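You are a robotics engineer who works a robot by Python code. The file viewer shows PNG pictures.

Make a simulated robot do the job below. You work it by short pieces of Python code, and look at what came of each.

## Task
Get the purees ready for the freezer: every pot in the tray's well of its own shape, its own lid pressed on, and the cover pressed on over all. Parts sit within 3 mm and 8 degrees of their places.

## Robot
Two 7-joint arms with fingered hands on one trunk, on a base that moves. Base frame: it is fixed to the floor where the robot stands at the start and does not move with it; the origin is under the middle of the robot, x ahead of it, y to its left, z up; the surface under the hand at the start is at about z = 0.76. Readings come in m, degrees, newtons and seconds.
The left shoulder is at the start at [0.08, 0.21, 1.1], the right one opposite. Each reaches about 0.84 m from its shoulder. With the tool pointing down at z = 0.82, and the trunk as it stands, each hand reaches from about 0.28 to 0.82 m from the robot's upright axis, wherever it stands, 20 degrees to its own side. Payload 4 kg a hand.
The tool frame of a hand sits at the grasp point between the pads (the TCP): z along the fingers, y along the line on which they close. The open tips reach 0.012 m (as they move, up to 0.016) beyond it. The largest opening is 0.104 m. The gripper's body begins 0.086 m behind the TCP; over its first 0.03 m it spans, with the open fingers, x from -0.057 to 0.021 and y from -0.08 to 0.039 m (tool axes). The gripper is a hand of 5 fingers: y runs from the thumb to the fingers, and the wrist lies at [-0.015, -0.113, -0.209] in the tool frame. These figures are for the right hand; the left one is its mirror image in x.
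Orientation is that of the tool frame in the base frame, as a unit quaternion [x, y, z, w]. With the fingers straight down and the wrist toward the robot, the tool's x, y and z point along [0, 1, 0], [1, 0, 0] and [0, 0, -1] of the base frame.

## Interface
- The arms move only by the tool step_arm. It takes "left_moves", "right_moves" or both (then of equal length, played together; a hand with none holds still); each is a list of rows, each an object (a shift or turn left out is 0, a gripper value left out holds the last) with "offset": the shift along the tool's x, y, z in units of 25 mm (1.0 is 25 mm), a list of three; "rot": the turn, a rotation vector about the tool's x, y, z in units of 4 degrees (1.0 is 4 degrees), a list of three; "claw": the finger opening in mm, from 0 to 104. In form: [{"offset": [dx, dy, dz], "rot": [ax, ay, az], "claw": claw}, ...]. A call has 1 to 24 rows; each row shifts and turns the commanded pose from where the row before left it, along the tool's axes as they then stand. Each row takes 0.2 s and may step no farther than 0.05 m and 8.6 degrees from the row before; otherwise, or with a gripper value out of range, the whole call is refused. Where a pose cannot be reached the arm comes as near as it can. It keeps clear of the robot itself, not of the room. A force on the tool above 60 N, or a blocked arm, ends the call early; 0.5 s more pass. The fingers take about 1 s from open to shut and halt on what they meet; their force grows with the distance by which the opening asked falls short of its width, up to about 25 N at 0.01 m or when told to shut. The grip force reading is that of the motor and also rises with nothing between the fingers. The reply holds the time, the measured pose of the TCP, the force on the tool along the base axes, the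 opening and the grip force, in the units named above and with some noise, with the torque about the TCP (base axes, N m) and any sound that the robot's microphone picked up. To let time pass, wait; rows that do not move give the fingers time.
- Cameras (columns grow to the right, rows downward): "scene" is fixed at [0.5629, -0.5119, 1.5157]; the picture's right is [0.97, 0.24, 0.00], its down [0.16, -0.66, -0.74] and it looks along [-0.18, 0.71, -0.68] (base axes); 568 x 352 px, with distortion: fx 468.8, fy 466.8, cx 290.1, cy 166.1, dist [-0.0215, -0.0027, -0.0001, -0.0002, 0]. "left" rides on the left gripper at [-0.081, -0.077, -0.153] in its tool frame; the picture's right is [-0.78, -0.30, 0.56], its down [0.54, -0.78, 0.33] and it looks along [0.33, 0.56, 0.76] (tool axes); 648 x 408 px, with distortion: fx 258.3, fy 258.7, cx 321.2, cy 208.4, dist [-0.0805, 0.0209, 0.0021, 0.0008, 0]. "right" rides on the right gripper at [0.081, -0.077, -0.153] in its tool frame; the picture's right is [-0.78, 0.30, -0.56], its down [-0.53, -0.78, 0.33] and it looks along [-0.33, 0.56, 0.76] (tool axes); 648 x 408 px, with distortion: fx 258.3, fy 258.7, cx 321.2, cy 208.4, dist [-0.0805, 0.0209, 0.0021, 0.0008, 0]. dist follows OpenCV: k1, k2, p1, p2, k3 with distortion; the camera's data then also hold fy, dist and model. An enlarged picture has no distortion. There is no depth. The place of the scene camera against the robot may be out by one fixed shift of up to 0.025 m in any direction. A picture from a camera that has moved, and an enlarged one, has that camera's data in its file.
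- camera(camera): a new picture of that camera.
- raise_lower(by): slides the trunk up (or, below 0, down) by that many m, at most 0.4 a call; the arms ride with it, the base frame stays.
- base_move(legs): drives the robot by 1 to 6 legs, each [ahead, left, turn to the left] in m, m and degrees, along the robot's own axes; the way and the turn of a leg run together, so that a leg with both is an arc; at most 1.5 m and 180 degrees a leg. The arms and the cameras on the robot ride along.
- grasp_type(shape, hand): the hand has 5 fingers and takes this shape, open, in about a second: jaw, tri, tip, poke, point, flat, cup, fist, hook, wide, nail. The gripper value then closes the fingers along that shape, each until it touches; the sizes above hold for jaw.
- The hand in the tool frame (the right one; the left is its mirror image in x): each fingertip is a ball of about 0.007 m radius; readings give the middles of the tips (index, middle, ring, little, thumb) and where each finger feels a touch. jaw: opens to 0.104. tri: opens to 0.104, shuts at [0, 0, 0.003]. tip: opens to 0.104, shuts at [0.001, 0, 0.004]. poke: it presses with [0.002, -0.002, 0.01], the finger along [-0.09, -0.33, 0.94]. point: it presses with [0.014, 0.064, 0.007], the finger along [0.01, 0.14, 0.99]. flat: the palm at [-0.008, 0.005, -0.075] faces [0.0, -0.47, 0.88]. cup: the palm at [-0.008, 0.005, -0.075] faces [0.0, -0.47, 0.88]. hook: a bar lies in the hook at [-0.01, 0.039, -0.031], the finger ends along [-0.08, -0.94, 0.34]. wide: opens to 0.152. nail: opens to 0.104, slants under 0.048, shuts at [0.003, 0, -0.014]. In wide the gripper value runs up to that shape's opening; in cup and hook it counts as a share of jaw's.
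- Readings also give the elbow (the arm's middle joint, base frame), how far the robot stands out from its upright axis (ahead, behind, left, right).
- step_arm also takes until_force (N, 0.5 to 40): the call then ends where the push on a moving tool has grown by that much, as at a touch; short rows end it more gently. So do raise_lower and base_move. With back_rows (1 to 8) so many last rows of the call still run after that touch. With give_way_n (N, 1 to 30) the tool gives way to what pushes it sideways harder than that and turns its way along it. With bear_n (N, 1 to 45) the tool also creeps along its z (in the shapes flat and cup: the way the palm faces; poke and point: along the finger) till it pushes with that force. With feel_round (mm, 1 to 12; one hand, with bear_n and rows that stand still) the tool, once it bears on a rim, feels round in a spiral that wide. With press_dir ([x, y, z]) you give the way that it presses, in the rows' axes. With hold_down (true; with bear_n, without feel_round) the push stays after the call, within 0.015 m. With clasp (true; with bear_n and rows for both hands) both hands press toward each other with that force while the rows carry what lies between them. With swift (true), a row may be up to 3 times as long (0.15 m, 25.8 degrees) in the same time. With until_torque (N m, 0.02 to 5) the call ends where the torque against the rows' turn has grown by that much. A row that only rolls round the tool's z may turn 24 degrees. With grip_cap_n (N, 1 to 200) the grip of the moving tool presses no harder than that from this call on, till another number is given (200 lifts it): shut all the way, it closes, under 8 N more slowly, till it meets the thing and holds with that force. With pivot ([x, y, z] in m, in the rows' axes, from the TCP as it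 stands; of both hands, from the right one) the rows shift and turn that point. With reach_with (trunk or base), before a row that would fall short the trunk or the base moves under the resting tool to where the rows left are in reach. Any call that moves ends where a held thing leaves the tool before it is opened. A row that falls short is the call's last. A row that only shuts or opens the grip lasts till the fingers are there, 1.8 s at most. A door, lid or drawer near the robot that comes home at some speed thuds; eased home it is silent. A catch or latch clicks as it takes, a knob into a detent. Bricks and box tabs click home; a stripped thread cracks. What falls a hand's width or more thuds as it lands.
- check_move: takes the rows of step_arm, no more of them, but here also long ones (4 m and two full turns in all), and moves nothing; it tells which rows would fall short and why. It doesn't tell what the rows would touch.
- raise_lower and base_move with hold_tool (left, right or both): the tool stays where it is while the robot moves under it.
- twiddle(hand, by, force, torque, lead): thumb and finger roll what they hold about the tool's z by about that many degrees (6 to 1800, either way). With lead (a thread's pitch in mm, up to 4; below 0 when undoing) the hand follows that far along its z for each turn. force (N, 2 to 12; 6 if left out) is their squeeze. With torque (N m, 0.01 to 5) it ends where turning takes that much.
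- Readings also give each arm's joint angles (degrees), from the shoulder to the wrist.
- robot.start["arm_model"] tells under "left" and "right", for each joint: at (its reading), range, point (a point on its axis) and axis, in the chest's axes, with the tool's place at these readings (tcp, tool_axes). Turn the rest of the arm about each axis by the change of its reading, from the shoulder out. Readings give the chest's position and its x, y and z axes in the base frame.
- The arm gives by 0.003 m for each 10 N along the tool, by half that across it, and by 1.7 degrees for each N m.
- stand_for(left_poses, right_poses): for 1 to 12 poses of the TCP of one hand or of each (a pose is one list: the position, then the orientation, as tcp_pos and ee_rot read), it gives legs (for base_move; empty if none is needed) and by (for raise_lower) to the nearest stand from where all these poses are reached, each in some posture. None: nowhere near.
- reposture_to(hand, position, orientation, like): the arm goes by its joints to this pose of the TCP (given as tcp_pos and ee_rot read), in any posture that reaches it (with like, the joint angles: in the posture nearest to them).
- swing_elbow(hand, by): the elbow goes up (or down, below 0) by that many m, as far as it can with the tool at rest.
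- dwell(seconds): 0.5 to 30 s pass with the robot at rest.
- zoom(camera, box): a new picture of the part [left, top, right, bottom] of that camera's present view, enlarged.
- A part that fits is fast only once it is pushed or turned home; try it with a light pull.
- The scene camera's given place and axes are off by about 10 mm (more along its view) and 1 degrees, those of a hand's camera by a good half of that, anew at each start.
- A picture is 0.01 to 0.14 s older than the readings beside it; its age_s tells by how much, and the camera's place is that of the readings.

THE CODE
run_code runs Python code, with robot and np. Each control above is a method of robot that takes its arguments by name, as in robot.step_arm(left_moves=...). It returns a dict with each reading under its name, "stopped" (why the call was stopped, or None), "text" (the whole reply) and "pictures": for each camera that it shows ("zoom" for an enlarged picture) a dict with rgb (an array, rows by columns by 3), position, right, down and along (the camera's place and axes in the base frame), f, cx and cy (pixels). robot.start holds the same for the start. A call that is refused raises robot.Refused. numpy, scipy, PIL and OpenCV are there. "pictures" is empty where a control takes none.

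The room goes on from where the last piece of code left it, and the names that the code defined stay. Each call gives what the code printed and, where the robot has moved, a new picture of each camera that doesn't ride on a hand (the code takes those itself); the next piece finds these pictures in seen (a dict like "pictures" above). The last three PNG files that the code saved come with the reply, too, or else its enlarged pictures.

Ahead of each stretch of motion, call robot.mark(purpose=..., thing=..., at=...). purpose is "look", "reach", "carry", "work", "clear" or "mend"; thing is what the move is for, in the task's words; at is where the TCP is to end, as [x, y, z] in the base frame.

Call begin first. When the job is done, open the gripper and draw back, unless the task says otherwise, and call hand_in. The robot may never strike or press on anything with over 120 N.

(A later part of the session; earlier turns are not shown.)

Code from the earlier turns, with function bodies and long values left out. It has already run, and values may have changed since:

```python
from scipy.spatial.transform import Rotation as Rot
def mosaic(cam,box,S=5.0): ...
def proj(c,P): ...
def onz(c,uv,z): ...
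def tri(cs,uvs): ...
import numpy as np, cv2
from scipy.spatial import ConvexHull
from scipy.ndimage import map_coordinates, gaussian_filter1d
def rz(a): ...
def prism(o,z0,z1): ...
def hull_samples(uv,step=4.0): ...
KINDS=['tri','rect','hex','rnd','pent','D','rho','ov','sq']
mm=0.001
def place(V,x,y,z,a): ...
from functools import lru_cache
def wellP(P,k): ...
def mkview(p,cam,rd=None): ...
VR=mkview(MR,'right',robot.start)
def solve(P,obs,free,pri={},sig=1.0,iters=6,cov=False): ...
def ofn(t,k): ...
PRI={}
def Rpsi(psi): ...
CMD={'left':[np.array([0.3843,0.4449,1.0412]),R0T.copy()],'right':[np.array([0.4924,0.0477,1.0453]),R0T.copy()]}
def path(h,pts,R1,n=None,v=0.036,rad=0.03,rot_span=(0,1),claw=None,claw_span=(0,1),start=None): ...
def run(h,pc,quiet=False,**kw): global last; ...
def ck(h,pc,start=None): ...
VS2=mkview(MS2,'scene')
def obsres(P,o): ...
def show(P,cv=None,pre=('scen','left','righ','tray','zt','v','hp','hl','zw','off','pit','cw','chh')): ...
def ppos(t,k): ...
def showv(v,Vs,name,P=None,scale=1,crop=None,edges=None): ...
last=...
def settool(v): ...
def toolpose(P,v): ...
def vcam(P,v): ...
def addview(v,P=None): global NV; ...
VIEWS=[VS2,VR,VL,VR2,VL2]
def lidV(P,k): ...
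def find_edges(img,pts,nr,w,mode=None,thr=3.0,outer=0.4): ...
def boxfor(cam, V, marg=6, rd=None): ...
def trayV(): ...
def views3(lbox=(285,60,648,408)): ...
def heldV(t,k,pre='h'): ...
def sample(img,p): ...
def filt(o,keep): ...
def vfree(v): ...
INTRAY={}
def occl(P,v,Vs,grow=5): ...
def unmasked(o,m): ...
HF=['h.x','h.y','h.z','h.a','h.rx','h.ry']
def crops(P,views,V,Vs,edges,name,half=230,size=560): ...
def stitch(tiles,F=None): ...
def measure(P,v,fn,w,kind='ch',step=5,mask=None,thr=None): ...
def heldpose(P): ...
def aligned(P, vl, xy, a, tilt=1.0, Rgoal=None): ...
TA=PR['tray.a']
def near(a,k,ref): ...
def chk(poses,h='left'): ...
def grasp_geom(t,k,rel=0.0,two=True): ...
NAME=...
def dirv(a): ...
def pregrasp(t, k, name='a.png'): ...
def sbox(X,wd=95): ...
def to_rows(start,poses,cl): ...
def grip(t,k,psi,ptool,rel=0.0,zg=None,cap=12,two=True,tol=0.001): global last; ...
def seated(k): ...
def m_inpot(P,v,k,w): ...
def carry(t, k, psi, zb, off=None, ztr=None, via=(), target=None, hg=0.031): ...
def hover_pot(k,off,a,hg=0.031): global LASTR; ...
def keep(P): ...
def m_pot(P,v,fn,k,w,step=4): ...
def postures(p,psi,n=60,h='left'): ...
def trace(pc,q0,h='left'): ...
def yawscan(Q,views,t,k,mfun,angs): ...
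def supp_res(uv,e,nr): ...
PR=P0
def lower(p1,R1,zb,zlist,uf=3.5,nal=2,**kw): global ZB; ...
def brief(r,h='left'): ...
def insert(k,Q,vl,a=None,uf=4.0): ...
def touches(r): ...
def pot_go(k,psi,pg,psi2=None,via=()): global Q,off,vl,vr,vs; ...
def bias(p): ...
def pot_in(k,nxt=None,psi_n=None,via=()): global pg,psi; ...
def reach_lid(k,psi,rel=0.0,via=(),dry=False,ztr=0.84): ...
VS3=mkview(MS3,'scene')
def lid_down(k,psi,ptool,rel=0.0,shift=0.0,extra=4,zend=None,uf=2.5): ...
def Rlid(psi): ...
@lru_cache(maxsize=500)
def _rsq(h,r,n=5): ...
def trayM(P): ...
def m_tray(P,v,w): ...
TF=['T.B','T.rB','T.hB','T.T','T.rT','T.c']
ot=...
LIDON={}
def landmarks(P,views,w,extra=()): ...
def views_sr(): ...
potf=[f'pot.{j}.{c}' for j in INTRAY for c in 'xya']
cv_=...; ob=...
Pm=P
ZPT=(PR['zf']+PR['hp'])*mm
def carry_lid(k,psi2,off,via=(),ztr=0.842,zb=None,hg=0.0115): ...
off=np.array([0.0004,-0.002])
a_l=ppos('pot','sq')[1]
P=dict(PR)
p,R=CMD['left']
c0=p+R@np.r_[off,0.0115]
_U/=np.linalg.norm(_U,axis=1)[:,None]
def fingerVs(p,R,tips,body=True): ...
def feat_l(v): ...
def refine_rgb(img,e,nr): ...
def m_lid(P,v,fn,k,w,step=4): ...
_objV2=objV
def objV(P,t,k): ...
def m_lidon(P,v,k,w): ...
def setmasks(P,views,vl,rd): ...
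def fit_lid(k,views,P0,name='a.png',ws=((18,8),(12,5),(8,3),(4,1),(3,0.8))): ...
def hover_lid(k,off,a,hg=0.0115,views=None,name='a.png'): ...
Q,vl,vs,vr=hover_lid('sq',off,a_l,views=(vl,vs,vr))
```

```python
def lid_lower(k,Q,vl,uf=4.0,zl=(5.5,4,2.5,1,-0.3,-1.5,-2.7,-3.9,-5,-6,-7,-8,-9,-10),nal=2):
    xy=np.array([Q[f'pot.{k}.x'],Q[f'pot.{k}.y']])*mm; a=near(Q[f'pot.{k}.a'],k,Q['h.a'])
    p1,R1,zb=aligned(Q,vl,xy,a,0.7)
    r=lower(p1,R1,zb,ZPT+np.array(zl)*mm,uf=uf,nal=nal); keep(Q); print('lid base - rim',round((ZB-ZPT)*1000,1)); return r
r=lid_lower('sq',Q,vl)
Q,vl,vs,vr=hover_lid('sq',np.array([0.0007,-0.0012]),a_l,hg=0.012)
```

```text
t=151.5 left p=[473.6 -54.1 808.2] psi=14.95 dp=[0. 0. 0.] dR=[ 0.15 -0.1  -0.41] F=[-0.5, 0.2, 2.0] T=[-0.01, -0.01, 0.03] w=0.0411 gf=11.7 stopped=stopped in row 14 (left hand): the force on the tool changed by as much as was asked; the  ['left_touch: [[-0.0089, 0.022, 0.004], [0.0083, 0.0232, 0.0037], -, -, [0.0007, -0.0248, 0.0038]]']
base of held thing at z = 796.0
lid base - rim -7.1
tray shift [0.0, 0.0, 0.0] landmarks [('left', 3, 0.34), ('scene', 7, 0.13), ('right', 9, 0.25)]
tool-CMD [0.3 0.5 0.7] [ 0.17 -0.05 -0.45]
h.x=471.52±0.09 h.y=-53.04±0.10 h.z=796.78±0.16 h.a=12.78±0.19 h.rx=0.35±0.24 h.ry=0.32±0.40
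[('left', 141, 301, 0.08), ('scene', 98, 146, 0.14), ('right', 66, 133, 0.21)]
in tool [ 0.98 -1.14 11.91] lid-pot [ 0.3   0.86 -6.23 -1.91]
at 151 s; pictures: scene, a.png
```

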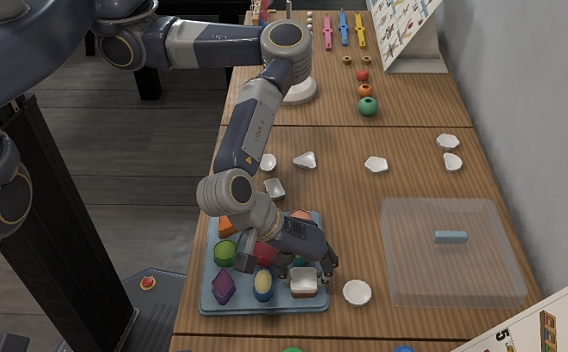

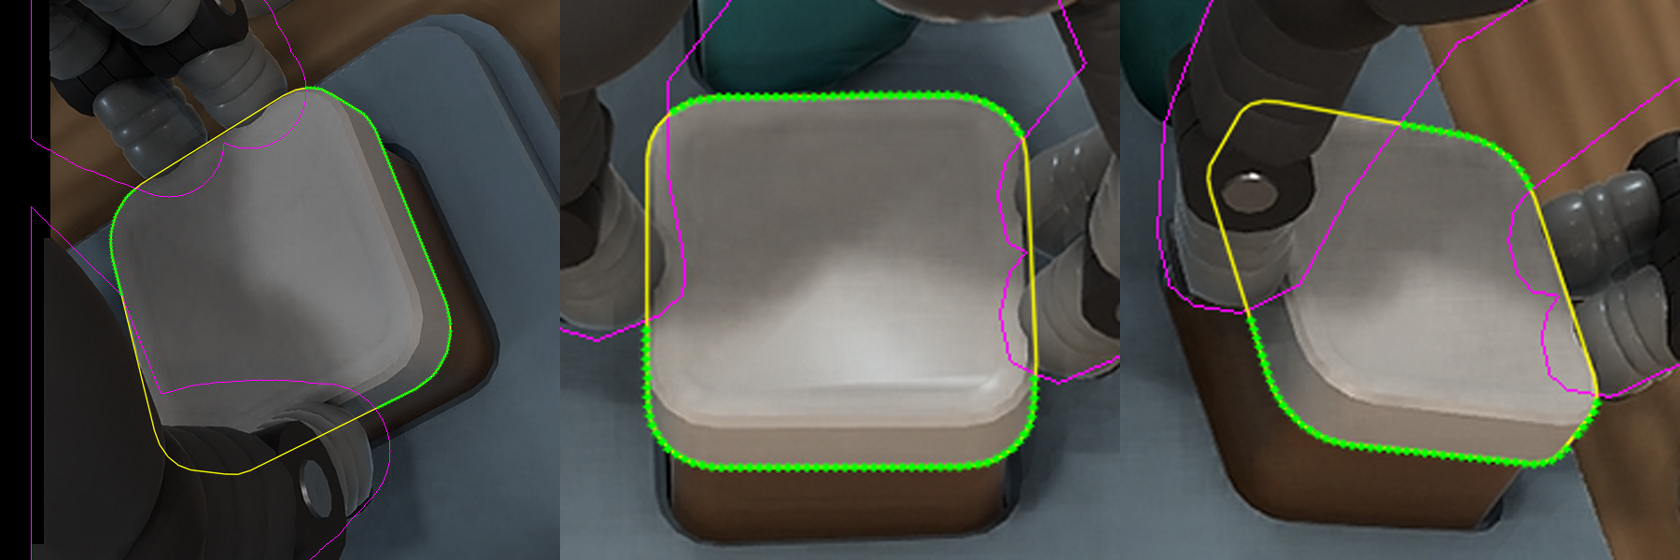

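```python
pt,_=toolpose(Q,vl); CMD['left'][0]=pt; R=CMD['left'][1]
robot.mark(purpose='work',thing='square lid',at=[pt[0],pt[1],pt[2]-0.004])
poses=[(pt+[0,0,-0.0008*(i+1)],R) for i in range(12)]
r=run('left',(poses,[None]*12),until_force=16); print(r['text'])
Q2,vl,vs,vr=hover_lid('sq',np.array([0.001,-0.0012]),a_l-1.5,hg=0.0105)
```

```text
t=154.3 left p=[474.  -53.4 805.2] psi=15.37 dp=[1.3 0.3 6.1] dR=[-0.24 -0.24  0.  ] F=[-2.1, -0.3, 14.5] T=[0.05, 0.03, -0.02] w=0.0421 gf=11.7 stopped= ['left_touch: [[-0.009, 0.023, 0.0044], [0.0077, 0.0225, 0.0029], -, -, [0.0004, -0.026, 0.0036]]', 'heard: snap']
t: 154.3
left_tcp_pos: [0.474, -0.0534, 0.8052]
left_ee_rot: [0.606, 0.795, 0.004, 0.009]
left_force: [-2.1, -0.3, 14.5]
left_torque: [0.05, 0.03, -0.02]
left_gripper_width: 0.0421
left_gripper_force: 11.7
left_shape: tri
left_fingertips: [[-0.0089, 0.0268, 0.0039], [0.0082, 0.0266, 0.0044], [0.0259, -0.0044, -0.0652], [0.0372, -0.0051, -0.0704], [0.0001, -0.0309, 0.0027]]
left_touch: [[-0.009, 0.023, 0.0044], [0.0077, 0.0225, 0.0029], -, -, [0.0004, -0.026, 0.0036]]
left_joint angles: [-1.3, 86.7, -104.6, 88.7, 50.5, -87.7, 112.0]
left_elbow: [0.3788, 0.2218, 1.0892]
right_tcp_pos: [0.4001, -0.3614, 0.9713]
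right_ee_rot: [0.261, 0.965, -0.001, 0.002]
right_force: [-0.2, 0.8, 0.2]
right_torque: [0.01, -0.01, -0.01]
right_gripper_width: 0.1039
right_gripper_force: 0.0
right_shape: jaw
right_fingertips: [[0.0054, 0.0578, 0.0028], [-0.0116, 0.0595, 0.0039], [-0.0279, 0.0591, 0.0001], [-0.0428, 0.0575, -0.0189], [0.0, -0.0588, 0.0019]]
right_joint angles: [84.4, 80.1, -62.9, 93.4, 110.3, -93.5, -47.3]
right_elbow: [0.0904, -0.504, 1.0393]
left joints allow a turn about the tool's z of: [70.0, -100.0]
trunk travel left (down, up): [-0.475, 0.365]
robot x, y, heading: [0.0037, 0.0028, 0.1]
stands out: [0.534, 0.27, 0.276, 0.562]
chest position: [0.0001, -0.0011, 1.0994]
chest axes: [[1.0, -0.0001, -0.0007], [0.0001, 1.0, 0.0013], [0.0007, -0.0013, 1.0]]
heard: snap
tray shift [0.0, 0.01, -0.0] landmarks [('left', 3, 0.32), ('scene', 6, 0.13), ('right', 9, 0.26)]
tool-CMD [ 0.8 -0.4  6.4] [-0.28 -0.21  0.01]
h.x=472.18±0.09 h.y=-53.65±0.10 h.z=796.66±0.16 h.a=14.47±0.19 h.rx=0.35±0.25 h.ry=0.26±0.42
[('left', 136, 305, 0.09), ('scene', 97, 146, 0.12), ('right', 64, 132, 0.21)]
in tool [ 0.92 -1.32  8.83] lid-pot [ 0.95  0.26 -6.35 -0.23]
at 154 s; pictures: scene, a.png
```

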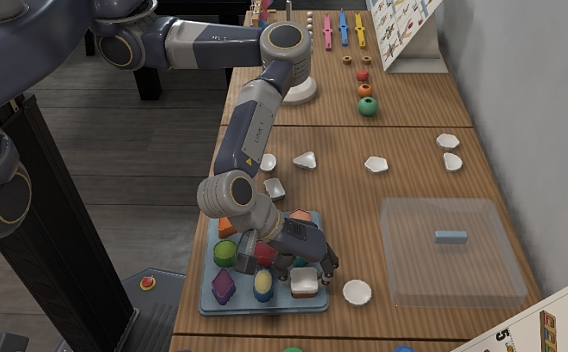

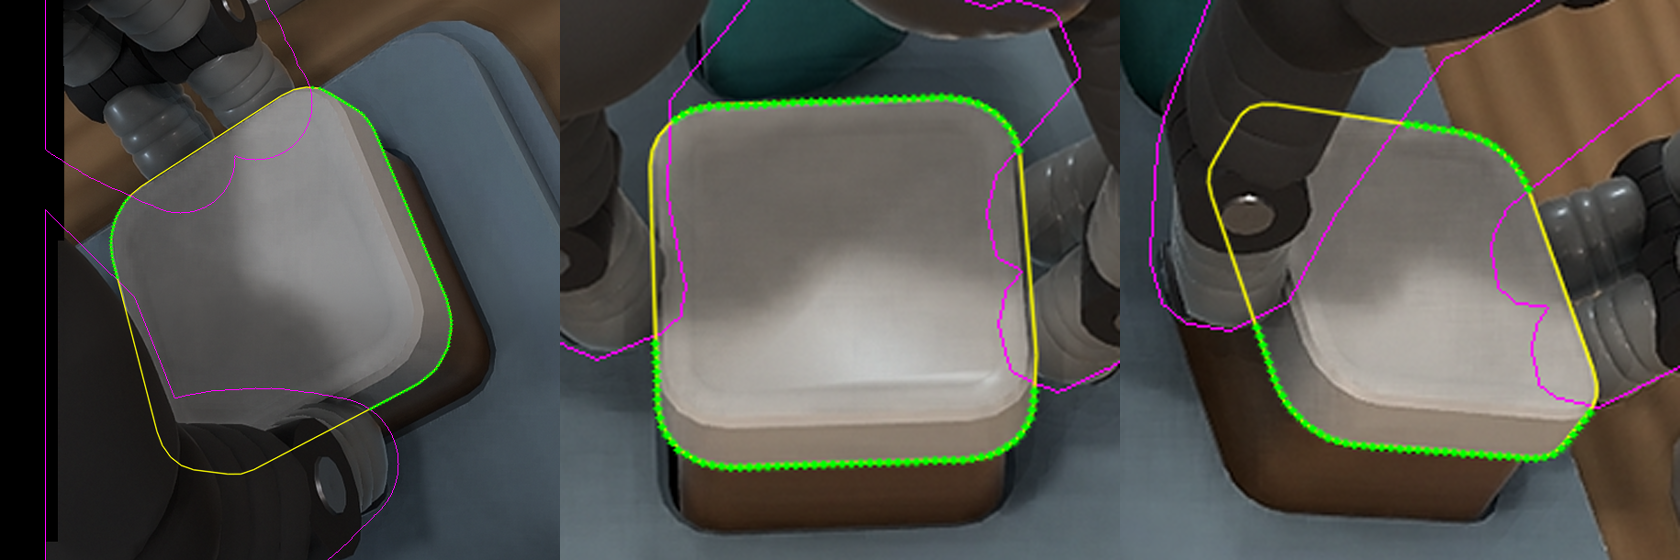

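```python
def lid_on(k,Q2):
    LIDON[k]=True
    for c in 'xyza': PR[f'lid.{k}.{c}']=Q2['h.'+c]
lid_on('sq',Q2); ZLID=796.66
c=vcam(PR,VS3)
print([onz(c,np.array(u)/1.3,PR['zt']*mm).round(4) for u in((470,850),(1240,862),(355,265))])
print([onz(c,np.array(u)/1.3,0.805).round(4) for u in((390,143),(1060,152),(1310,750),(490,765))])
PR.update({'C.x':728.,'C.y':72.,'C.a':10.,'C.z':PR['zt'],'C.rx':0.,'C.ry':0.,'C.B':116.,'C.r':16.,'C.h':45.,'C.c':1.0,'H.l':28.,'H.w':7.,'H.h':20.,'H.r':3.})
def Cpose(P): return np.array([P['C.x'],P['C.y'],P['C.z']])*mm, cv2.Rodrigues(np.radians([P['C.rx'],P['C.ry'],0]))[0]@rz(np.radians(P['C.a']))
def coverM(P):
    V=np.vstack([prism(_rsq(P['C.B']*mm,P['C.r']*mm),0,(P['C.h']-P['C.c'])*mm),prism(_rsq((P['C.B']-P['C.c'])*mm,(P['C.r']-P['C.c'])*mm),0.01,P['C.h']*mm)])
    p,R=Cpose(P); return V@R.T+p
_S=np.array([[np.cos(a)*np.cos(b),np.sin(a)*np.cos(b),np.sin(b)] for a in np.arange(16)*np.pi/8 for b in np.radians([-90,-60,-30,0,30,60,90])])
def handleM(P):
    r=P['H.r']; cs=np.array([[sx*(P['H.l']-r),sy*(P['H.w']-r),P['C.h']+z] for sx in(-1,1) for sy in(-1,1) for z in(r*0.6,P['H.h']-r)])
    V=(cs[:,None]+r*_S[None]).reshape(-1,3)*mm; p,R=Cpose(P); return V@R.T+p
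# first from the opening views (cover as it lay then), for its size
c=vcam(PR,VS2); print(onz(c,np.array([1280,618.]),0.825))
P=dict(PR); hh=tri([vcam(PR,VS2),vcam(PR,VR)],[np.array([1284,620.]),np.array([1138,600.])/0.8]); print(hh)
P['C.x'],P['C.y']=hh[0]*1000,hh[1]*1000; P['C.h']=hh[2]*1000-P['zt']-20
CS=['C.B','C.r','C.h','H.l','H.w','H.h','H.r']
PRI.update({'C.r':(16,3),'H.r':(3,1)})
def m_cover(P,v,w):
    o=measure(P,v,coverM,w,step=10,thr=1.0,mask=v.get('fmask',np.zeros(v['lum'].shape,bool)))
    if o is None: return None
    ci=sample(v['ch'],o['e']-3.5*o['n'])[:,:3]-500; co=sample(v['ch'],o['e']+4*o['n'])[:,:3]-500
    return filt(o,(co[:,2]-ci[:,2]>3)&(co[:,2]>12)&(co[:,2]<45))
def m_handle(P,v,w): return measure(P,v,handleM,w,step=4,mask=v.get('fmask',np.zeros(v['lum'].shape,bool)))
for ww,sg in((30,15),(20,8),(10,4),(5,1.5),(4,1)):
    oc=[o for v in VIEWS for o in(m_cover(P,v,ww),m_handle(P,v,ww)) if o]
    P,cv_=solve(P,oc,CS+['C.x','C.y','C.a'],PRI,sg,4,True)
show(P,cv_,('C.','H.')); print([(o['v']['cam'],len(o['e']),float(np.median(np.abs(obsres(P,o))).round(2))) for o in oc])
showv(VS2,[coverM(P),handleM(P)],'a.png',P,crop=(900,400,1699,1050),scale=1.5,edges=oc)
C0={k:P[k] for k in P if k[:2] in('C.','H.')}; PR.update(C0)
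P=dict(PR); P['C.x']+=8
for ww,sg in((20,8),(10,4),(5,1.5),(4,1)):
    oc=[o for v in (VS3,) for o in(m_cover(P,v,ww),m_handle(P,v,ww)) if o]
    P,cv_=solve(P,oc,['C.x','C.y','C.a'],PRI,sg,4,True)
show(P,cv_,('C.x','C.y','C.a')); PR.update({k:P[k] for k in('C.x','C.y','C.a')})
```

```text
[array([ 0.642 , -0.0471,  0.7602]), array([ 0.85  , -0.0054,  0.7602]), array([0.5921, 0.1618, 0.7602])]
[array([0.597 , 0.1765, 0.805 ]), array([0.8077, 0.2173, 0.805 ]), array([0.8554, 0.0034, 0.805 ]), array([ 0.6411, -0.048 ,  0.805 ])]
[0.71634666 0.0877311  0.825     ]
[0.71688464 0.08462162 0.82736944]
C.x=716.81±0.06 C.y=84.19±0.04 C.a=10.98±0.04 C.z=760.22 C.rx=0.00 C.ry=0.00 C.B=115.90±0.06 C.r=15.86±0.26 C.h=45.52±0.11 C.c=1.00 H.l=29.69±0.22 H.w=7.64±0.16 H.h=23.71±0.26 H.r=3.48±0.57
[('scene', 219, 0.53), ('scene', 104, 0.39), ('right', 217, 0.44), ('right', 91, 0.23), ('left', 134, 0.33), ('left', 83, 0.22), ('right', 100, 0.47), ('right', 59, 0.23), ('left', 192, 0.23), ('left', 107, 0.3)]
C.x=723.55±0.11 C.y=85.27±0.11 C.a=11.07±0.09
at 154 s; pictures: a.png
```

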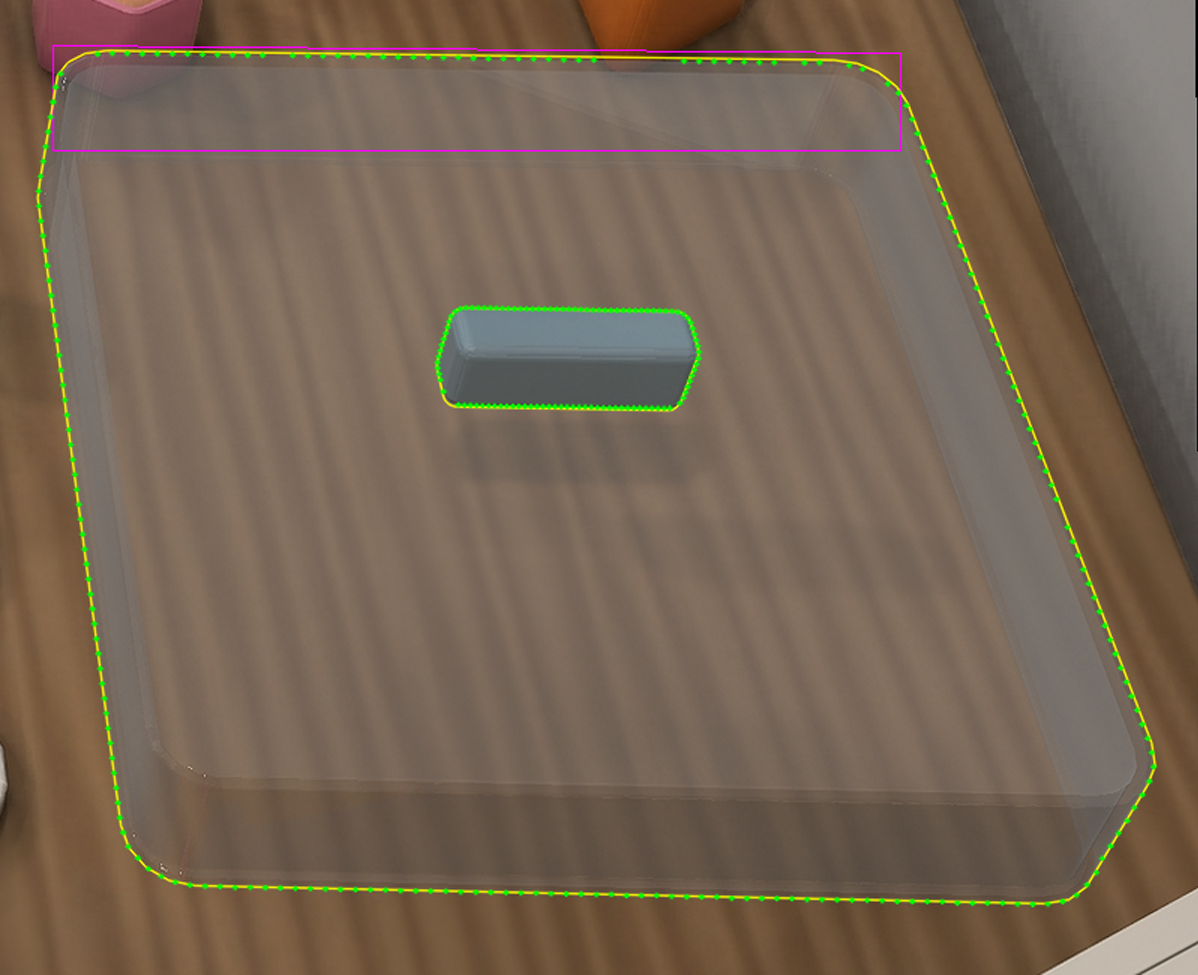

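```python
def tips_for(claw):
    h=claw/2000+0.0077; return np.array([[-0.009,h,0.004],[0.009,h,0.004],[0.025,-0.007,-0.055],[0.036,-0.008,-0.062],[0,-h-0.0005,0.003]])
def fingerPts(p,R,claw):
    tips=tips_for(claw); S=[]
    def cap(a,ra,b,rb):
        for u in np.linspace(0,1,7): S.append(np.r_[np.array(a)*(1-u)+np.array(b)*u,ra*(1-u)+rb*u])
    for i in(0,1):
        t=tips[i]; k1=t+[0,0.008+0.002*i,-0.014]; k2=t+[0,0.016+0.005*i,-0.035]; k3=np.array([t[0],0.032,-0.078])
        cap(t,0.0075,k1,0.009); cap(k1,0.009,k2,0.0105); cap(k2,0.0105,k3,0.011)
    t=tips[4]; k1=t+[0,-0.003,-0.02]; k2=np.array([0,t[1]*0.5-0.018,-0.048])
    cap(t,0.0088,k1,0.011); cap(k1,0.011,k2,0.013); cap(k2,0.014,[0,-0.03,-0.085],0.024)
    cap([0.025,-0.007,-0.055],0.008,[0.027,0.028,-0.042],0.011); cap([0.036,-0.008,-0.062],0.008,[0.045,0.02,-0.052],0.011)
    S=np.array(S); return S[:,:3]@R.T+p,S[:,3]
def clear(p,R,claw,obst):
    C,rad=fingerPts(p,R,claw); out=[]
    for n,V in obst.items():
        eq=ConvexHull(V).equations; out.append((round(float(((C@eq[:,:3].T+eq[:,3]).max(1)-rad).min()*1000),1),n))
    return sorted(out)[:3]
def obstacles(skip,alllids=False):
    ob={'cover':coverM(PR),'tray':trayM(PR)}
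    for k in KINDS:
        if k==skip: continue
        ob['pot.'+k]=objV(PR,'pot',k); ob['lid.'+k]=objV(PR,'lid',k)
        if alllids and k not in LIDON: ob['LID.'+k]=place(lidV(PR,k),*ppos('pot',k)[0],ZLID*mm,ppos('pot',k)[1])
    return ob
print('check of the model at the touch:',clear(np.array([0.5535,0.0363,0.7808]),Rpsi(18.7),60,{'cover':coverM(PR)}))
pc_=CMD['left'][0]
def options(k,picks,rels,places):
    xy,a_=ppos('lid',k); pxy,pa=ppos('pot',k)
    for rel in rels:
        yc,wd=grasp_geom('lid',k,rel)
        for ref in picks:
            ps=near(a_+rel,k,ref); g=np.r_[xy+dirv(ps)*yc,0.7715]
            print(' pick',k,'rel',rel,round(ps,1),'w',round(wd*1000),clear(g,Rlid(ps),wd*1000+10,obstacles(k)),chk([([pc_[0],pc_[1],0.84],TA),([0.43,0.2,0.84],(ps+TA)/2),([*xy,0.84],ps),(g,ps)])[:75])
        for ref in places:
            ps=near(pa+rel,k,ref); g=np.r_[pxy+dirv(ps)*yc,0.804]
            print(' place',k,'rel',rel,round(ps,1),clear(g,Rlid(ps),wd*1000+3,obstacles(k,True)),chk([([pc_[0],pc_[1],0.84],TA),([*pxy,0.84],ps),(g,ps)])[:75])
options('rnd',(-67,-45,0,45,68,90),(0,),(-30,-8,15,37,60))
options('rect',(33,-147),(0,),(15,))
options('tri',(-42,78),(0,),(15,))
options('hex',(28,),(0,),(15,-45,75))
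options('pent',(-22,50),(0,),(15,))
options('D',(8,),(0,),(15,))
options('rho',(68,-112),(0,),(15,))
options('ov',(12,-168),(0,),(15,))
```

```text
check of the model at the touch: [(-4.0, 'cover')]
 pick rnd rel 0 -67.0 w 51 [(11.8, 'cover'), (35.7, 'tray'), (50.7, 'lid.sq')] every row is in reach
 pick rnd rel 0 -44.5 w 51 [(12.2, 'cover'), (21.0, 'tray'), (37.8, 'lid.sq')] every row is in reach
 pick rnd rel 0 0.5 w 51 [(-8.0, 'cover'), (3.4, 'tray'), (19.6, 'lid.sq')] every row is in reach
 pick rnd rel 0 45.5 w 51 [(1.8, 'cover'), (8.0, 'tray'), (26.1, 'lid.sq')] every row is in reach
 pick rnd rel 0 68.0 w 51 [(14.0, 'cover'), (20.1, 'tray'), (36.4, 'lid.sq')] every row is in reach
 pick rnd rel 0 90.5 w 51 [(25.5, 'lid.sq'), (30.7, 'pot.sq'), (31.8, 'cover')] left hand would fall short: row 4 (row 4: joint 4 at its end (1 is at the s
 place rnd rel 0 -30.4 [(6.4, 'LID.pent'), (8.0, 'LID.rho'), (8.8, 'LID.tri')] every row is in reach
 place rnd rel 0 -7.9 [(-0.5, 'LID.pent'), (3.6, 'pot.pent'), (13.0, 'tray')] every row is in reach
 place rnd rel 0 14.6 [(-0.2, 'LID.pent'), (4.0, 'pot.pent'), (13.0, 'tray')] every row is in reach
 place rnd rel 0 37.1 [(0.4, 'LID.pent'), (4.3, 'pot.pent'), (13.0, 'tray')] every row is in reach
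 place rnd rel 0 59.6 [(7.0, 'LID.pent'), (10.4, 'pot.pent'), (12.7, 'LID.tri')] every row is in reach
 pick rect rel 0 33.2 w 36 [(19.1, 'lid.rho'), (42.6, 'lid.ov'), (45.0, 'lid.tri')] every row is in reach
 pick rect rel 0 -146.8 w 36 [(16.6, 'lid.rho'), (43.2, 'tray'), (49.3, 'lid.ov')] every row is in reach
 place rect rel 0 14.6 [(0.9, 'LID.tri'), (3.8, 'LID.hex'), (4.7, 'pot.tri')] every row is in reach
 pick tri rel 0 -41.9 w 50 [(45.6, 'lid.ov'), (77.4, 'lid.rect'), (85.8, 'lid.pent')] every row is in reach
 pick tri rel 0 78.1 w 50 [(46.5, 'lid.rect'), (48.2, 'lid.ov'), (110.2, 'lid.pent')] every row is in reach
 place tri rel 0 15.2 [(1.5, 'LID.rect'), (6.0, 'pot.rect'), (13.0, 'tray')] every row is in reach
 pick hex rel 0 27.9 w 51 [(30.6, 'lid.D'), (123.7, 'lid.pent'), (192.5, 'cover')] every row is in reach
 place hex rel 0 15.3 [(7.0, 'LID.rect'), (10.4, 'pot.rect'), (13.0, 'tray')] every row is in reach
 place hex rel 0 -44.7 [(1.1, 'LID.D'), (4.5, 'pot.D'), (13.0, 'tray')] every row is in reach
 place hex rel 0 75.3 [(1.2, 'LID.D'), (4.8, 'pot.D'), (13.0, 'tray')] every row is in reach
 pick pent rel 0 -22.0 w 50 [(90.6, 'cover'), (97.6, 'lid.D'), (98.7, 'lid.tri')] every row is in reach
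 pick pent rel 0 50.0 w 50 [(98.6, 'cover'), (99.5, 'lid.tri'), (105.1, 'lid.D')] every row is in reach
 place pent rel 0 14.4 [(0.2, 'LID.rnd'), (3.4, 'LID.D'), (4.0, 'pot.rnd')] every row is in reach
 pick D rel 0 7.8 w 38 [(39.7, 'lid.hex'), (107.7, 'lid.pent'), (127.1, 'cover')] every row is in reach
 place D rel 0 15.4 [(3.5, 'LID.pent'), (7.2, 'pot.pent'), (13.1, 'tray')] every row is in reach
 pick rho rel 0 68.2 w 43 [(23.5, 'lid.rect'), (25.4, 'tray'), (36.9, 'lid.ov')] left hand would fall short: row 3, 4 (row 3: joint 6, 7 at its end (1 is at
 pick rho rel 0 -111.8 w 43 [(19.9, 'tray'), (27.1, 'pot.tri'), (30.3, 'lid.rect')] every row is in reach
 place rho rel 0 14.7 [(6.3, 'LID.ov'), (10.7, 'pot.ov'), (13.0, 'tray')] every row is in reach
 pick ov rel 0 12.4 w 40 [(12.8, 'lid.tri'), (37.9, 'lid.rect'), (66.8, 'lid.rho')] every row is in reach
 pick ov rel 0 -167.6 w 40 [(14.4, 'lid.tri'), (43.4, 'lid.rect'), (57.1, 'lid.rho')] every row is in reach
 place ov rel 0 14.1 [(4.7, 'lid.sq'), (6.6, 'LID.rho'), (8.2, 'pot.sq')] every row is in reach
at 154 s; pictures: scene
```

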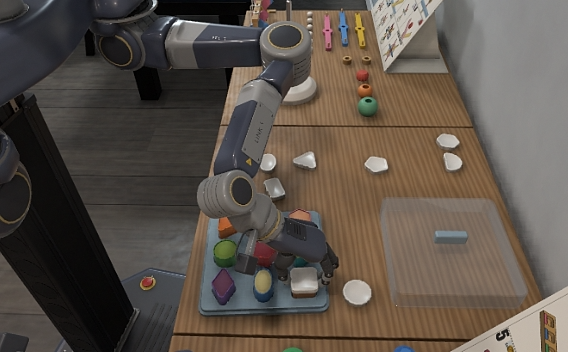

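```python
def release_lid(k,extra=5,unload=0.005,rel=0.0):
    global last
    p,R=CMD['left']; robot.mark(purpose='clear',thing=NAME[k]+' lid',at=[p[0],p[1],0.84])
    g=p+[0,0,unload]; wd=grasp_geom('lid',k,rel)[1]*1000
    return run('left',([(g,R),(g,R)],[round(wd+extra-2),None]))
def ckl(pc):
    P_,C_=pc
    if len(P_)<=24: return ck('left',pc)
    idx=np.unique(np.round(np.linspace(0,len(P_)-1,24)).astype(int)); return ck('left',([P_[i] for i in idx],[C_[i] for i in idx]))
def reach_lid(k,psi,rel=0.0,via=(),dry=False,ztr=0.842,extra=12):
    xy,a_=ppos('lid',k); yc,wd=grasp_geom('lid',k,rel); g=xy+dirv(psi)*(yc+0.0005); zg=PR['zt']*mm+0.0175; p0=CMD['left'][0]
    pts=[[p0[0],p0[1],ztr]]+[list(v) for v in via]+[[g[0],g[1],ztr],[g[0],g[1],zg]]
    L=np.linalg.norm(np.diff(np.array([p0]+pts),axis=0),axis=1).sum()
    pc=path('left',pts,Rlid(psi),v=0.036,rad=0.03,rot_span=(0.035/L,1-0.045/L),claw=wd*1000+extra,claw_span=(0.06/L,1))
    ob=obstacles(k); cur=last['left_gripper_width']*1000
    cl=[clear(p,R,c or cur,ob)[0] for (p,R),c in list(zip(*pc))[2:]]
    t_=ckl(pc); print(len(pc[0]),t_,'least clearance',min(cl))
    if dry or not t_.startswith('every'): return None
    robot.mark(purpose='reach',thing=NAME[k]+' lid',at=[g[0],g[1],PR['zt']*mm+0.0115])
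    r=run('left',pc); print('elbow',r['left_elbow'],r['left_joint angles']); return r
r=release_lid('sq'); print(r['left_fingertips'])
psi=near(ppos('lid','pent')[1],'pent',50)
r=reach_lid('pent',psi)
pg=pregrasp('lid','pent')
```

```text
t=155.2 left p=[474.3 -55.6 803.5] psi=15.44 dp=[ 1.6 -1.9 -0.6] dR=[-0.08  0.36  0.07] F=[0.0, -0.4, 0.2] T=[-0.04, -0.04, 0.01] w=0.0497 gf=0.1 stopped= []
[[-0.0095, 0.0307, 0.0044], [0.0083, 0.0314, 0.0045], [0.0259, -0.0044, -0.0652], [0.0372, -0.0051, -0.0704], [0.001, -0.0347, 0.0031]]
16 every row is in reach least clearance (22.9, 'lid.sq')
t=159.0 left p=[571.6 314.1 777.5] psi=49.76 dp=[ 0.7 -0.3 -0.2] dR=[ 0.1  -0.17 -0.28] F=[-1.3, -0.3, 1.0] T=[-0.01, 0.05, 0.0] w=0.0597 gf=0.0 stopped= []
elbow [0.2813, 0.4327, 1.0876] [44.4, 85.6, -110.2, 84.0, 47.2, -74.4, 103.7]
in tool frame [ 0.3 -1.5 16.6] tool-CMD [ 0.4  0.1 -0.8] n 194 0.12
at 159 s; pictures: scene, a.png
```

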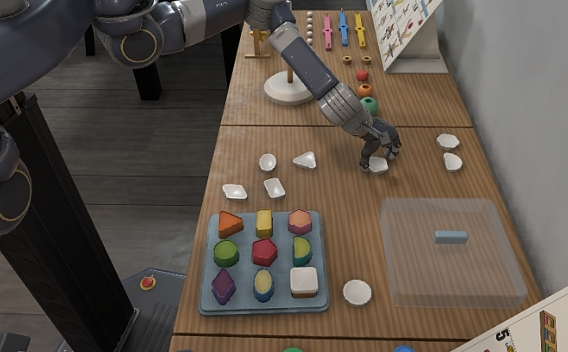

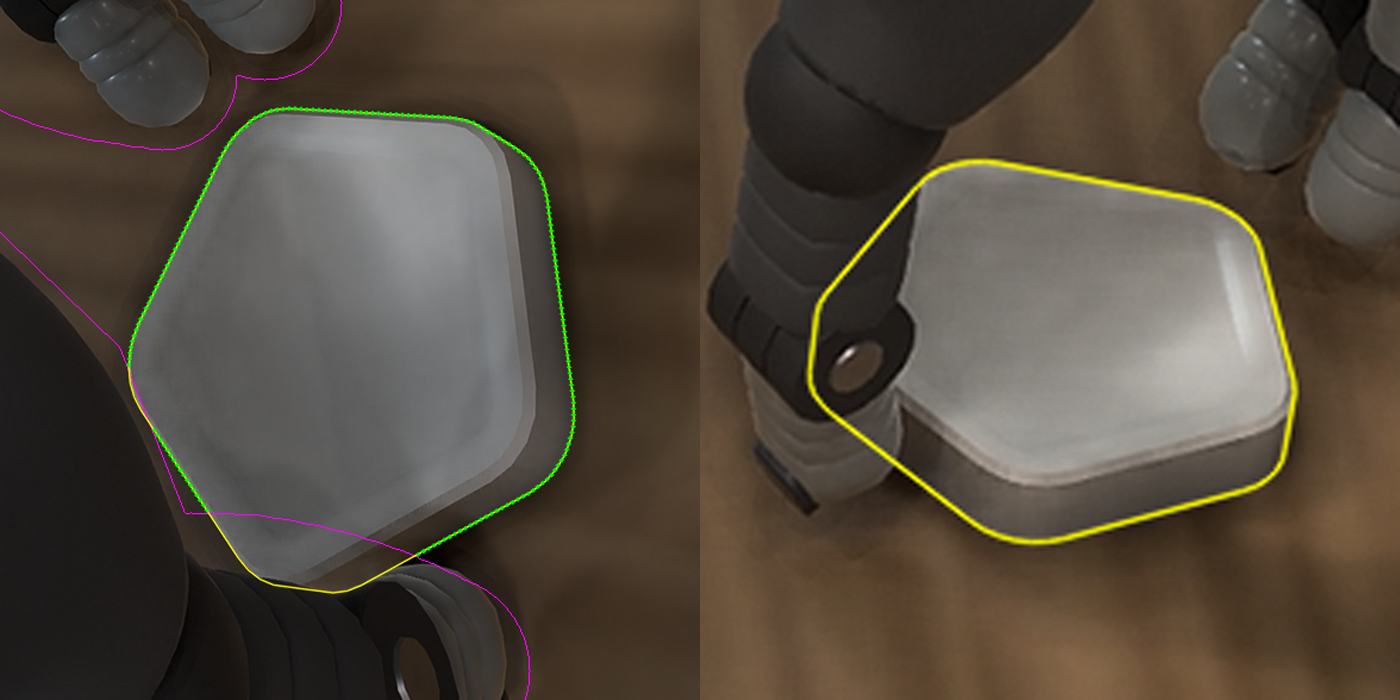

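```python
def grip_lid(k,psi,ptool,rel=0.0,hz=0.0113):
    xy,a_=ppos('lid',k); yc,wd=grasp_geom('lid',k,rel); g=np.r_[xy+dirv(psi)*(yc+0.0007),PR['zt']*mm+hz]
    CMD['left'][0]=ptool.copy(); R=CMD['left'][1]; m=g+[0,0,0.3*(ptool[2]-g[2])]
    r=run('left',([(m,R),(g,R),(g,R),(g,R)],[round(wd*1000+4),None,None,0]),grip_cap_n=12); print(r['left_fingertips']); return r
def lid_go(k,psi,pg,ref=15,rel=0.0,via=()):
    global Q,vl,vs,vr,off,a_l
    r=grip_lid(k,psi,pg,rel); yc,wd=grasp_geom('lid',k,rel); off=np.array([0.0005,-yc-0.0012]); t=touches(r)
    if not(t[4] and t[0] and t[1] and r['left_gripper_width']>wd-0.0105): print('grip doubtful'); return False
    psi2=near(ppos('pot',k)[1]+rel,k,ref); a_l=psi2-rel
    r=carry_lid(k,psi2,off,via=via)
    if r is None or r['stopped']: return False
    Q,vl,vs,vr=hover_lid(k,off,a_l); return True
lid_go('pent',psi,pg)
```

```text
t=160.4 left p=[570.5 315.8 772.4] psi=49.76 dp=[-0.5  1.3  0.9] dR=[-0.11 -0.09 -0.28] F=[-0.8, -1.0, 2.8] T=[-0.09, 0.02, -0.04] w=0.0459 gf=12.0 stopped= ['left_mean force: [-0.23, -0.26, 3.13]', 'left_touch: [[-0.0067, 0.0251, 0.0038], [0.0055, 0.0237, 0.0035], -, -, [-0.0011, -0.0283, 0.0046]]']
[[-0.0089, 0.0294, 0.004], [0.0087, 0.029, 0.0042], [0.0248, -0.0068, -0.0566], [0.0363, -0.0084, -0.0631], [-0.0008, -0.0323, 0.0037]]
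17 every row is in reach
t=164.3 left p=[386.7  -0.9 822.2] psi=14.06 dp=[ 1.4  0.6 -0.3] dR=[-0.18  0.13 -0.33] F=[0.5, 1.7, -0.6] T=[-0.01, 0.01, 0.02] w=0.0441 gf=12.0 stopped= ['left_touch: [[-0.0077, 0.025, 0.004], [0.0061, 0.0237, 0.0027], -, -, [0.0002, -0.0257, 0.0031]]']
elbow [0.3765, 0.2621, 1.0866] [6.1, 84.8, -105.7, 112.3, 46.8, -98.7, 123.5] [[-0.0087, 0.0273, 0.0042], [0.0098, 0.0277, 0.0035], [0.0248, -0.0035, -0.0663], [0.0374, -0.0059, -0.0708], [-0.0008, -0.0323, 0.0037]]
tray shift [0.08, 0.05, -0.01] landmarks [('left', 8, 0.26), ('scene', 10, 0.29), ('right', 10, 0.25)]
tool-CMD [ 0.3  1.5 -0.5] [-0.26 -0.07 -0.27]
h.x=384.59±0.07 h.y=-0.98±0.07 h.z=809.97±0.11 h.a=14.47±0.25 h.rx=0.88±0.19 h.ry=0.33±0.34
[('left', 136, 293, 0.14), ('scene', 95, 132, 0.23), ('right', 92, 150, 0.14)]
in tool [-0.55 -1.51 12.01] lid-pot [0.78 0.58 6.96 0.1 ]
at 164 s; pictures: scene, a.png
```

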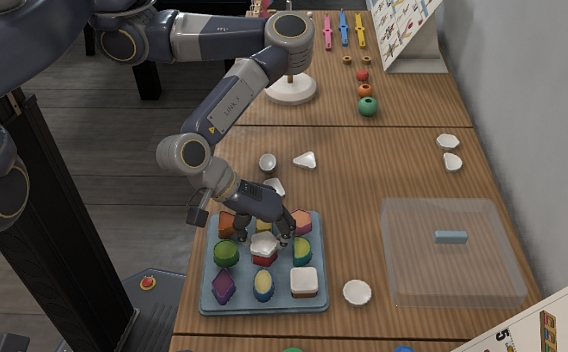

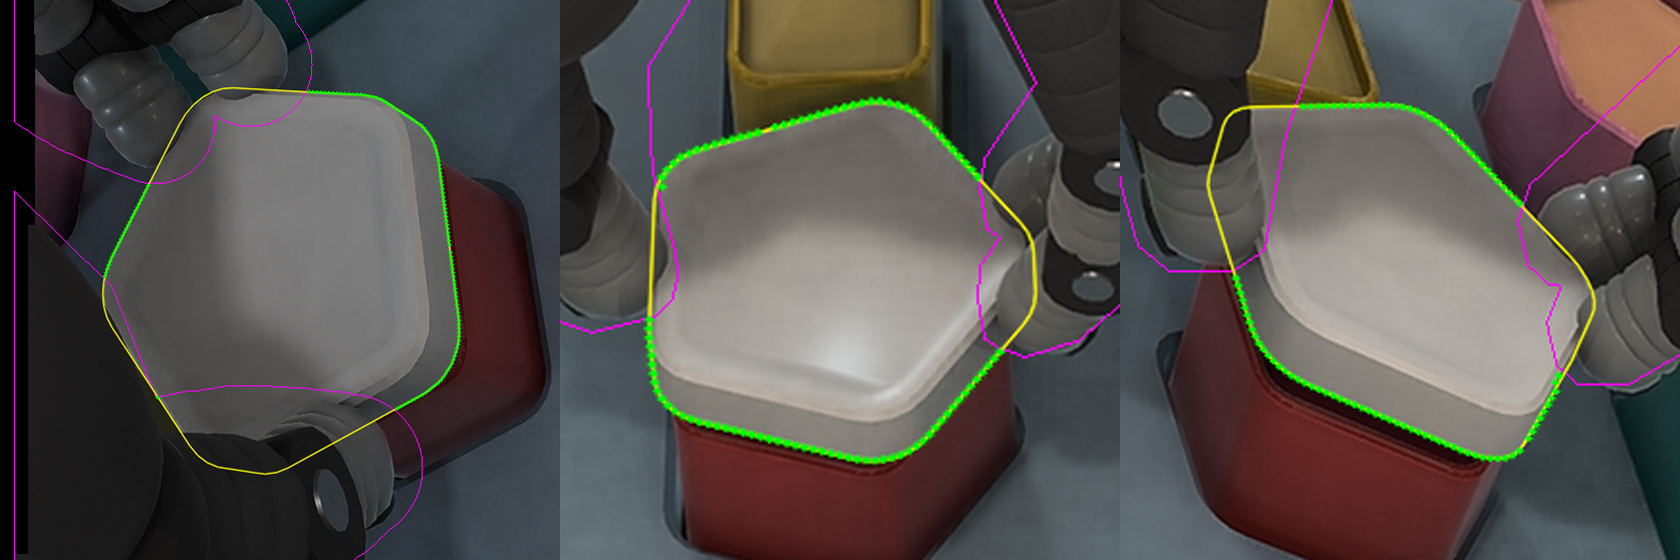

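```python
def intool_off(Q,vl):
    pt,Rt_=toolpose(Q,vl); return Rt_.T@(heldpose(Q)[0]-pt)
def press_lid(k,Q,vl,n=12,uf=16):
    pt,_=toolpose(Q,vl); CMD['left'][0]=pt; R=CMD['left'][1]
    robot.mark(purpose='work',thing=NAME[k]+' lid',at=[pt[0],pt[1],pt[2]-0.003])
    r=run('left',([(pt+[0,0,-0.0008*(i+1)],R) for i in range(n)],[None]*n),until_force=uf); return r
def lid_set(k):
    global Q,vl,vs,vr,snap
    it=intool_off(Q,vl); r=lid_lower(k,Q,vl); snap='snap' in r['text']
    Q,vl,vs,vr=hover_lid(k,it[:2],near(PR[f'pot.{k}.a'],k,Q['h.a']),hg=it[2])
    if Q['h.z']-ZPT*1000>-5.3 or np.hypot(Q['h.rx'],Q['h.ry'])>2.5: print('not seated'); return False
    return lid_press(k)
def lid_press(k):
    global Q,vl,vs,vr,snap,UNL
    it=intool_off(Q,vl); r=press_lid(k,Q,vl); snap=snap or 'snap' in r['text']
    cm=CMD['left'][0].copy()
    if not r['stopped']: CMD['left'][0]=cm+[0,0,0.006]
    Q,vl,vs,vr=hover_lid(k,it[:2],Q['h.a'],hg=it[2]-0.003,name='b.png'); CMD['left'][0]=cm
    UNL=0.005 if not r['stopped'] else 0.001
    if r['stopped']: CMD['left'][0]=toolpose(Q,vl)[0]
    print('SNAP' if snap else 'no snap')
    if snap: lid_on(k,Q)
    return snap
ok=lid_set('pent')
```

```text
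t=167.8 left p=[383.7  -2.3 808.7] psi=14.07 dp=[0. 0. 0.] dR=[-0.12  0.21 -0.23] F=[-0.5, -0.2, 0.9] T=[0.02, -0.06, 0.01] w=0.0446 gf=12.0 stopped=stopped in row 14 (left hand): the force on the tool changed by as much as was asked; the  ['left_touch: [[-0.0056, 0.0242, 0.004], [0.0068, 0.0237, 0.0034], -, -, [0.0017, -0.027, 0.0029]]']
base of held thing at z = 796.6
lid base - rim -6.4
tray shift [-0.0, 0.04, -0.0] landmarks [('left', 7, 0.27), ('scene', 9, 0.3), ('right', 9, 0.26)]
tool-CMD [-0.2 -1.1  0.2] [-0.06  0.13 -0.19]
h.x=383.36±0.07 h.y=-2.12±0.08 h.z=796.95±0.11 h.a=13.90±0.26 h.rx=0.21±0.20 h.ry=-0.05±0.36
[('left', 136, 293, 0.13), ('scene', 93, 131, 0.22), ('right', 86, 147, 0.14)]
in tool [-0.03 -1.64 11.8 ] lid-pot [-0.4  -0.66 -6.06 -0.49]
t=171.0 left p=[385.6  -1.6 807.5] psi=13.98 dp=[0. 0. 0.] dR=[-0.23 -0.13 -0.32] F=[-1.5, 1.0, 5.0] T=[-0.02, -0.01, 0.01] w=0.0445 gf=12.4 stopped=stopped in row 12 (left hand): the force on the tool changed by as much as was asked; the  ['left_touch: [[-0.0057, 0.0245, 0.0039], [0.0053, 0.024, 0.0026], -, -, [-0.0006, -0.0281, 0.0028]]', 'heard: snap']
tray shift [0.01, 0.02, -0.01] landmarks [('left', 7, 0.28), ('scene', 9, 0.3), ('right', 9, 0.25)]
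tool-CMD [ 0.3  0.4 -0.5] [-0.24 -0.2  -0.32]
h.x=383.78±0.07 h.y=-2.12±0.08 h.z=796.95±0.11 h.a=14.23±0.25 h.rx=0.21±0.20 h.ry=0.14±0.35
[('left', 137, 296, 0.13), ('scene', 91, 131, 0.24), ('right', 88, 146, 0.13)]
in tool [-0.25 -2.55 10.02] lid-pot [ 0.03 -0.66 -6.06 -0.16]
SNAP
at 171 s; pictures: scene, a.png, b.png
```

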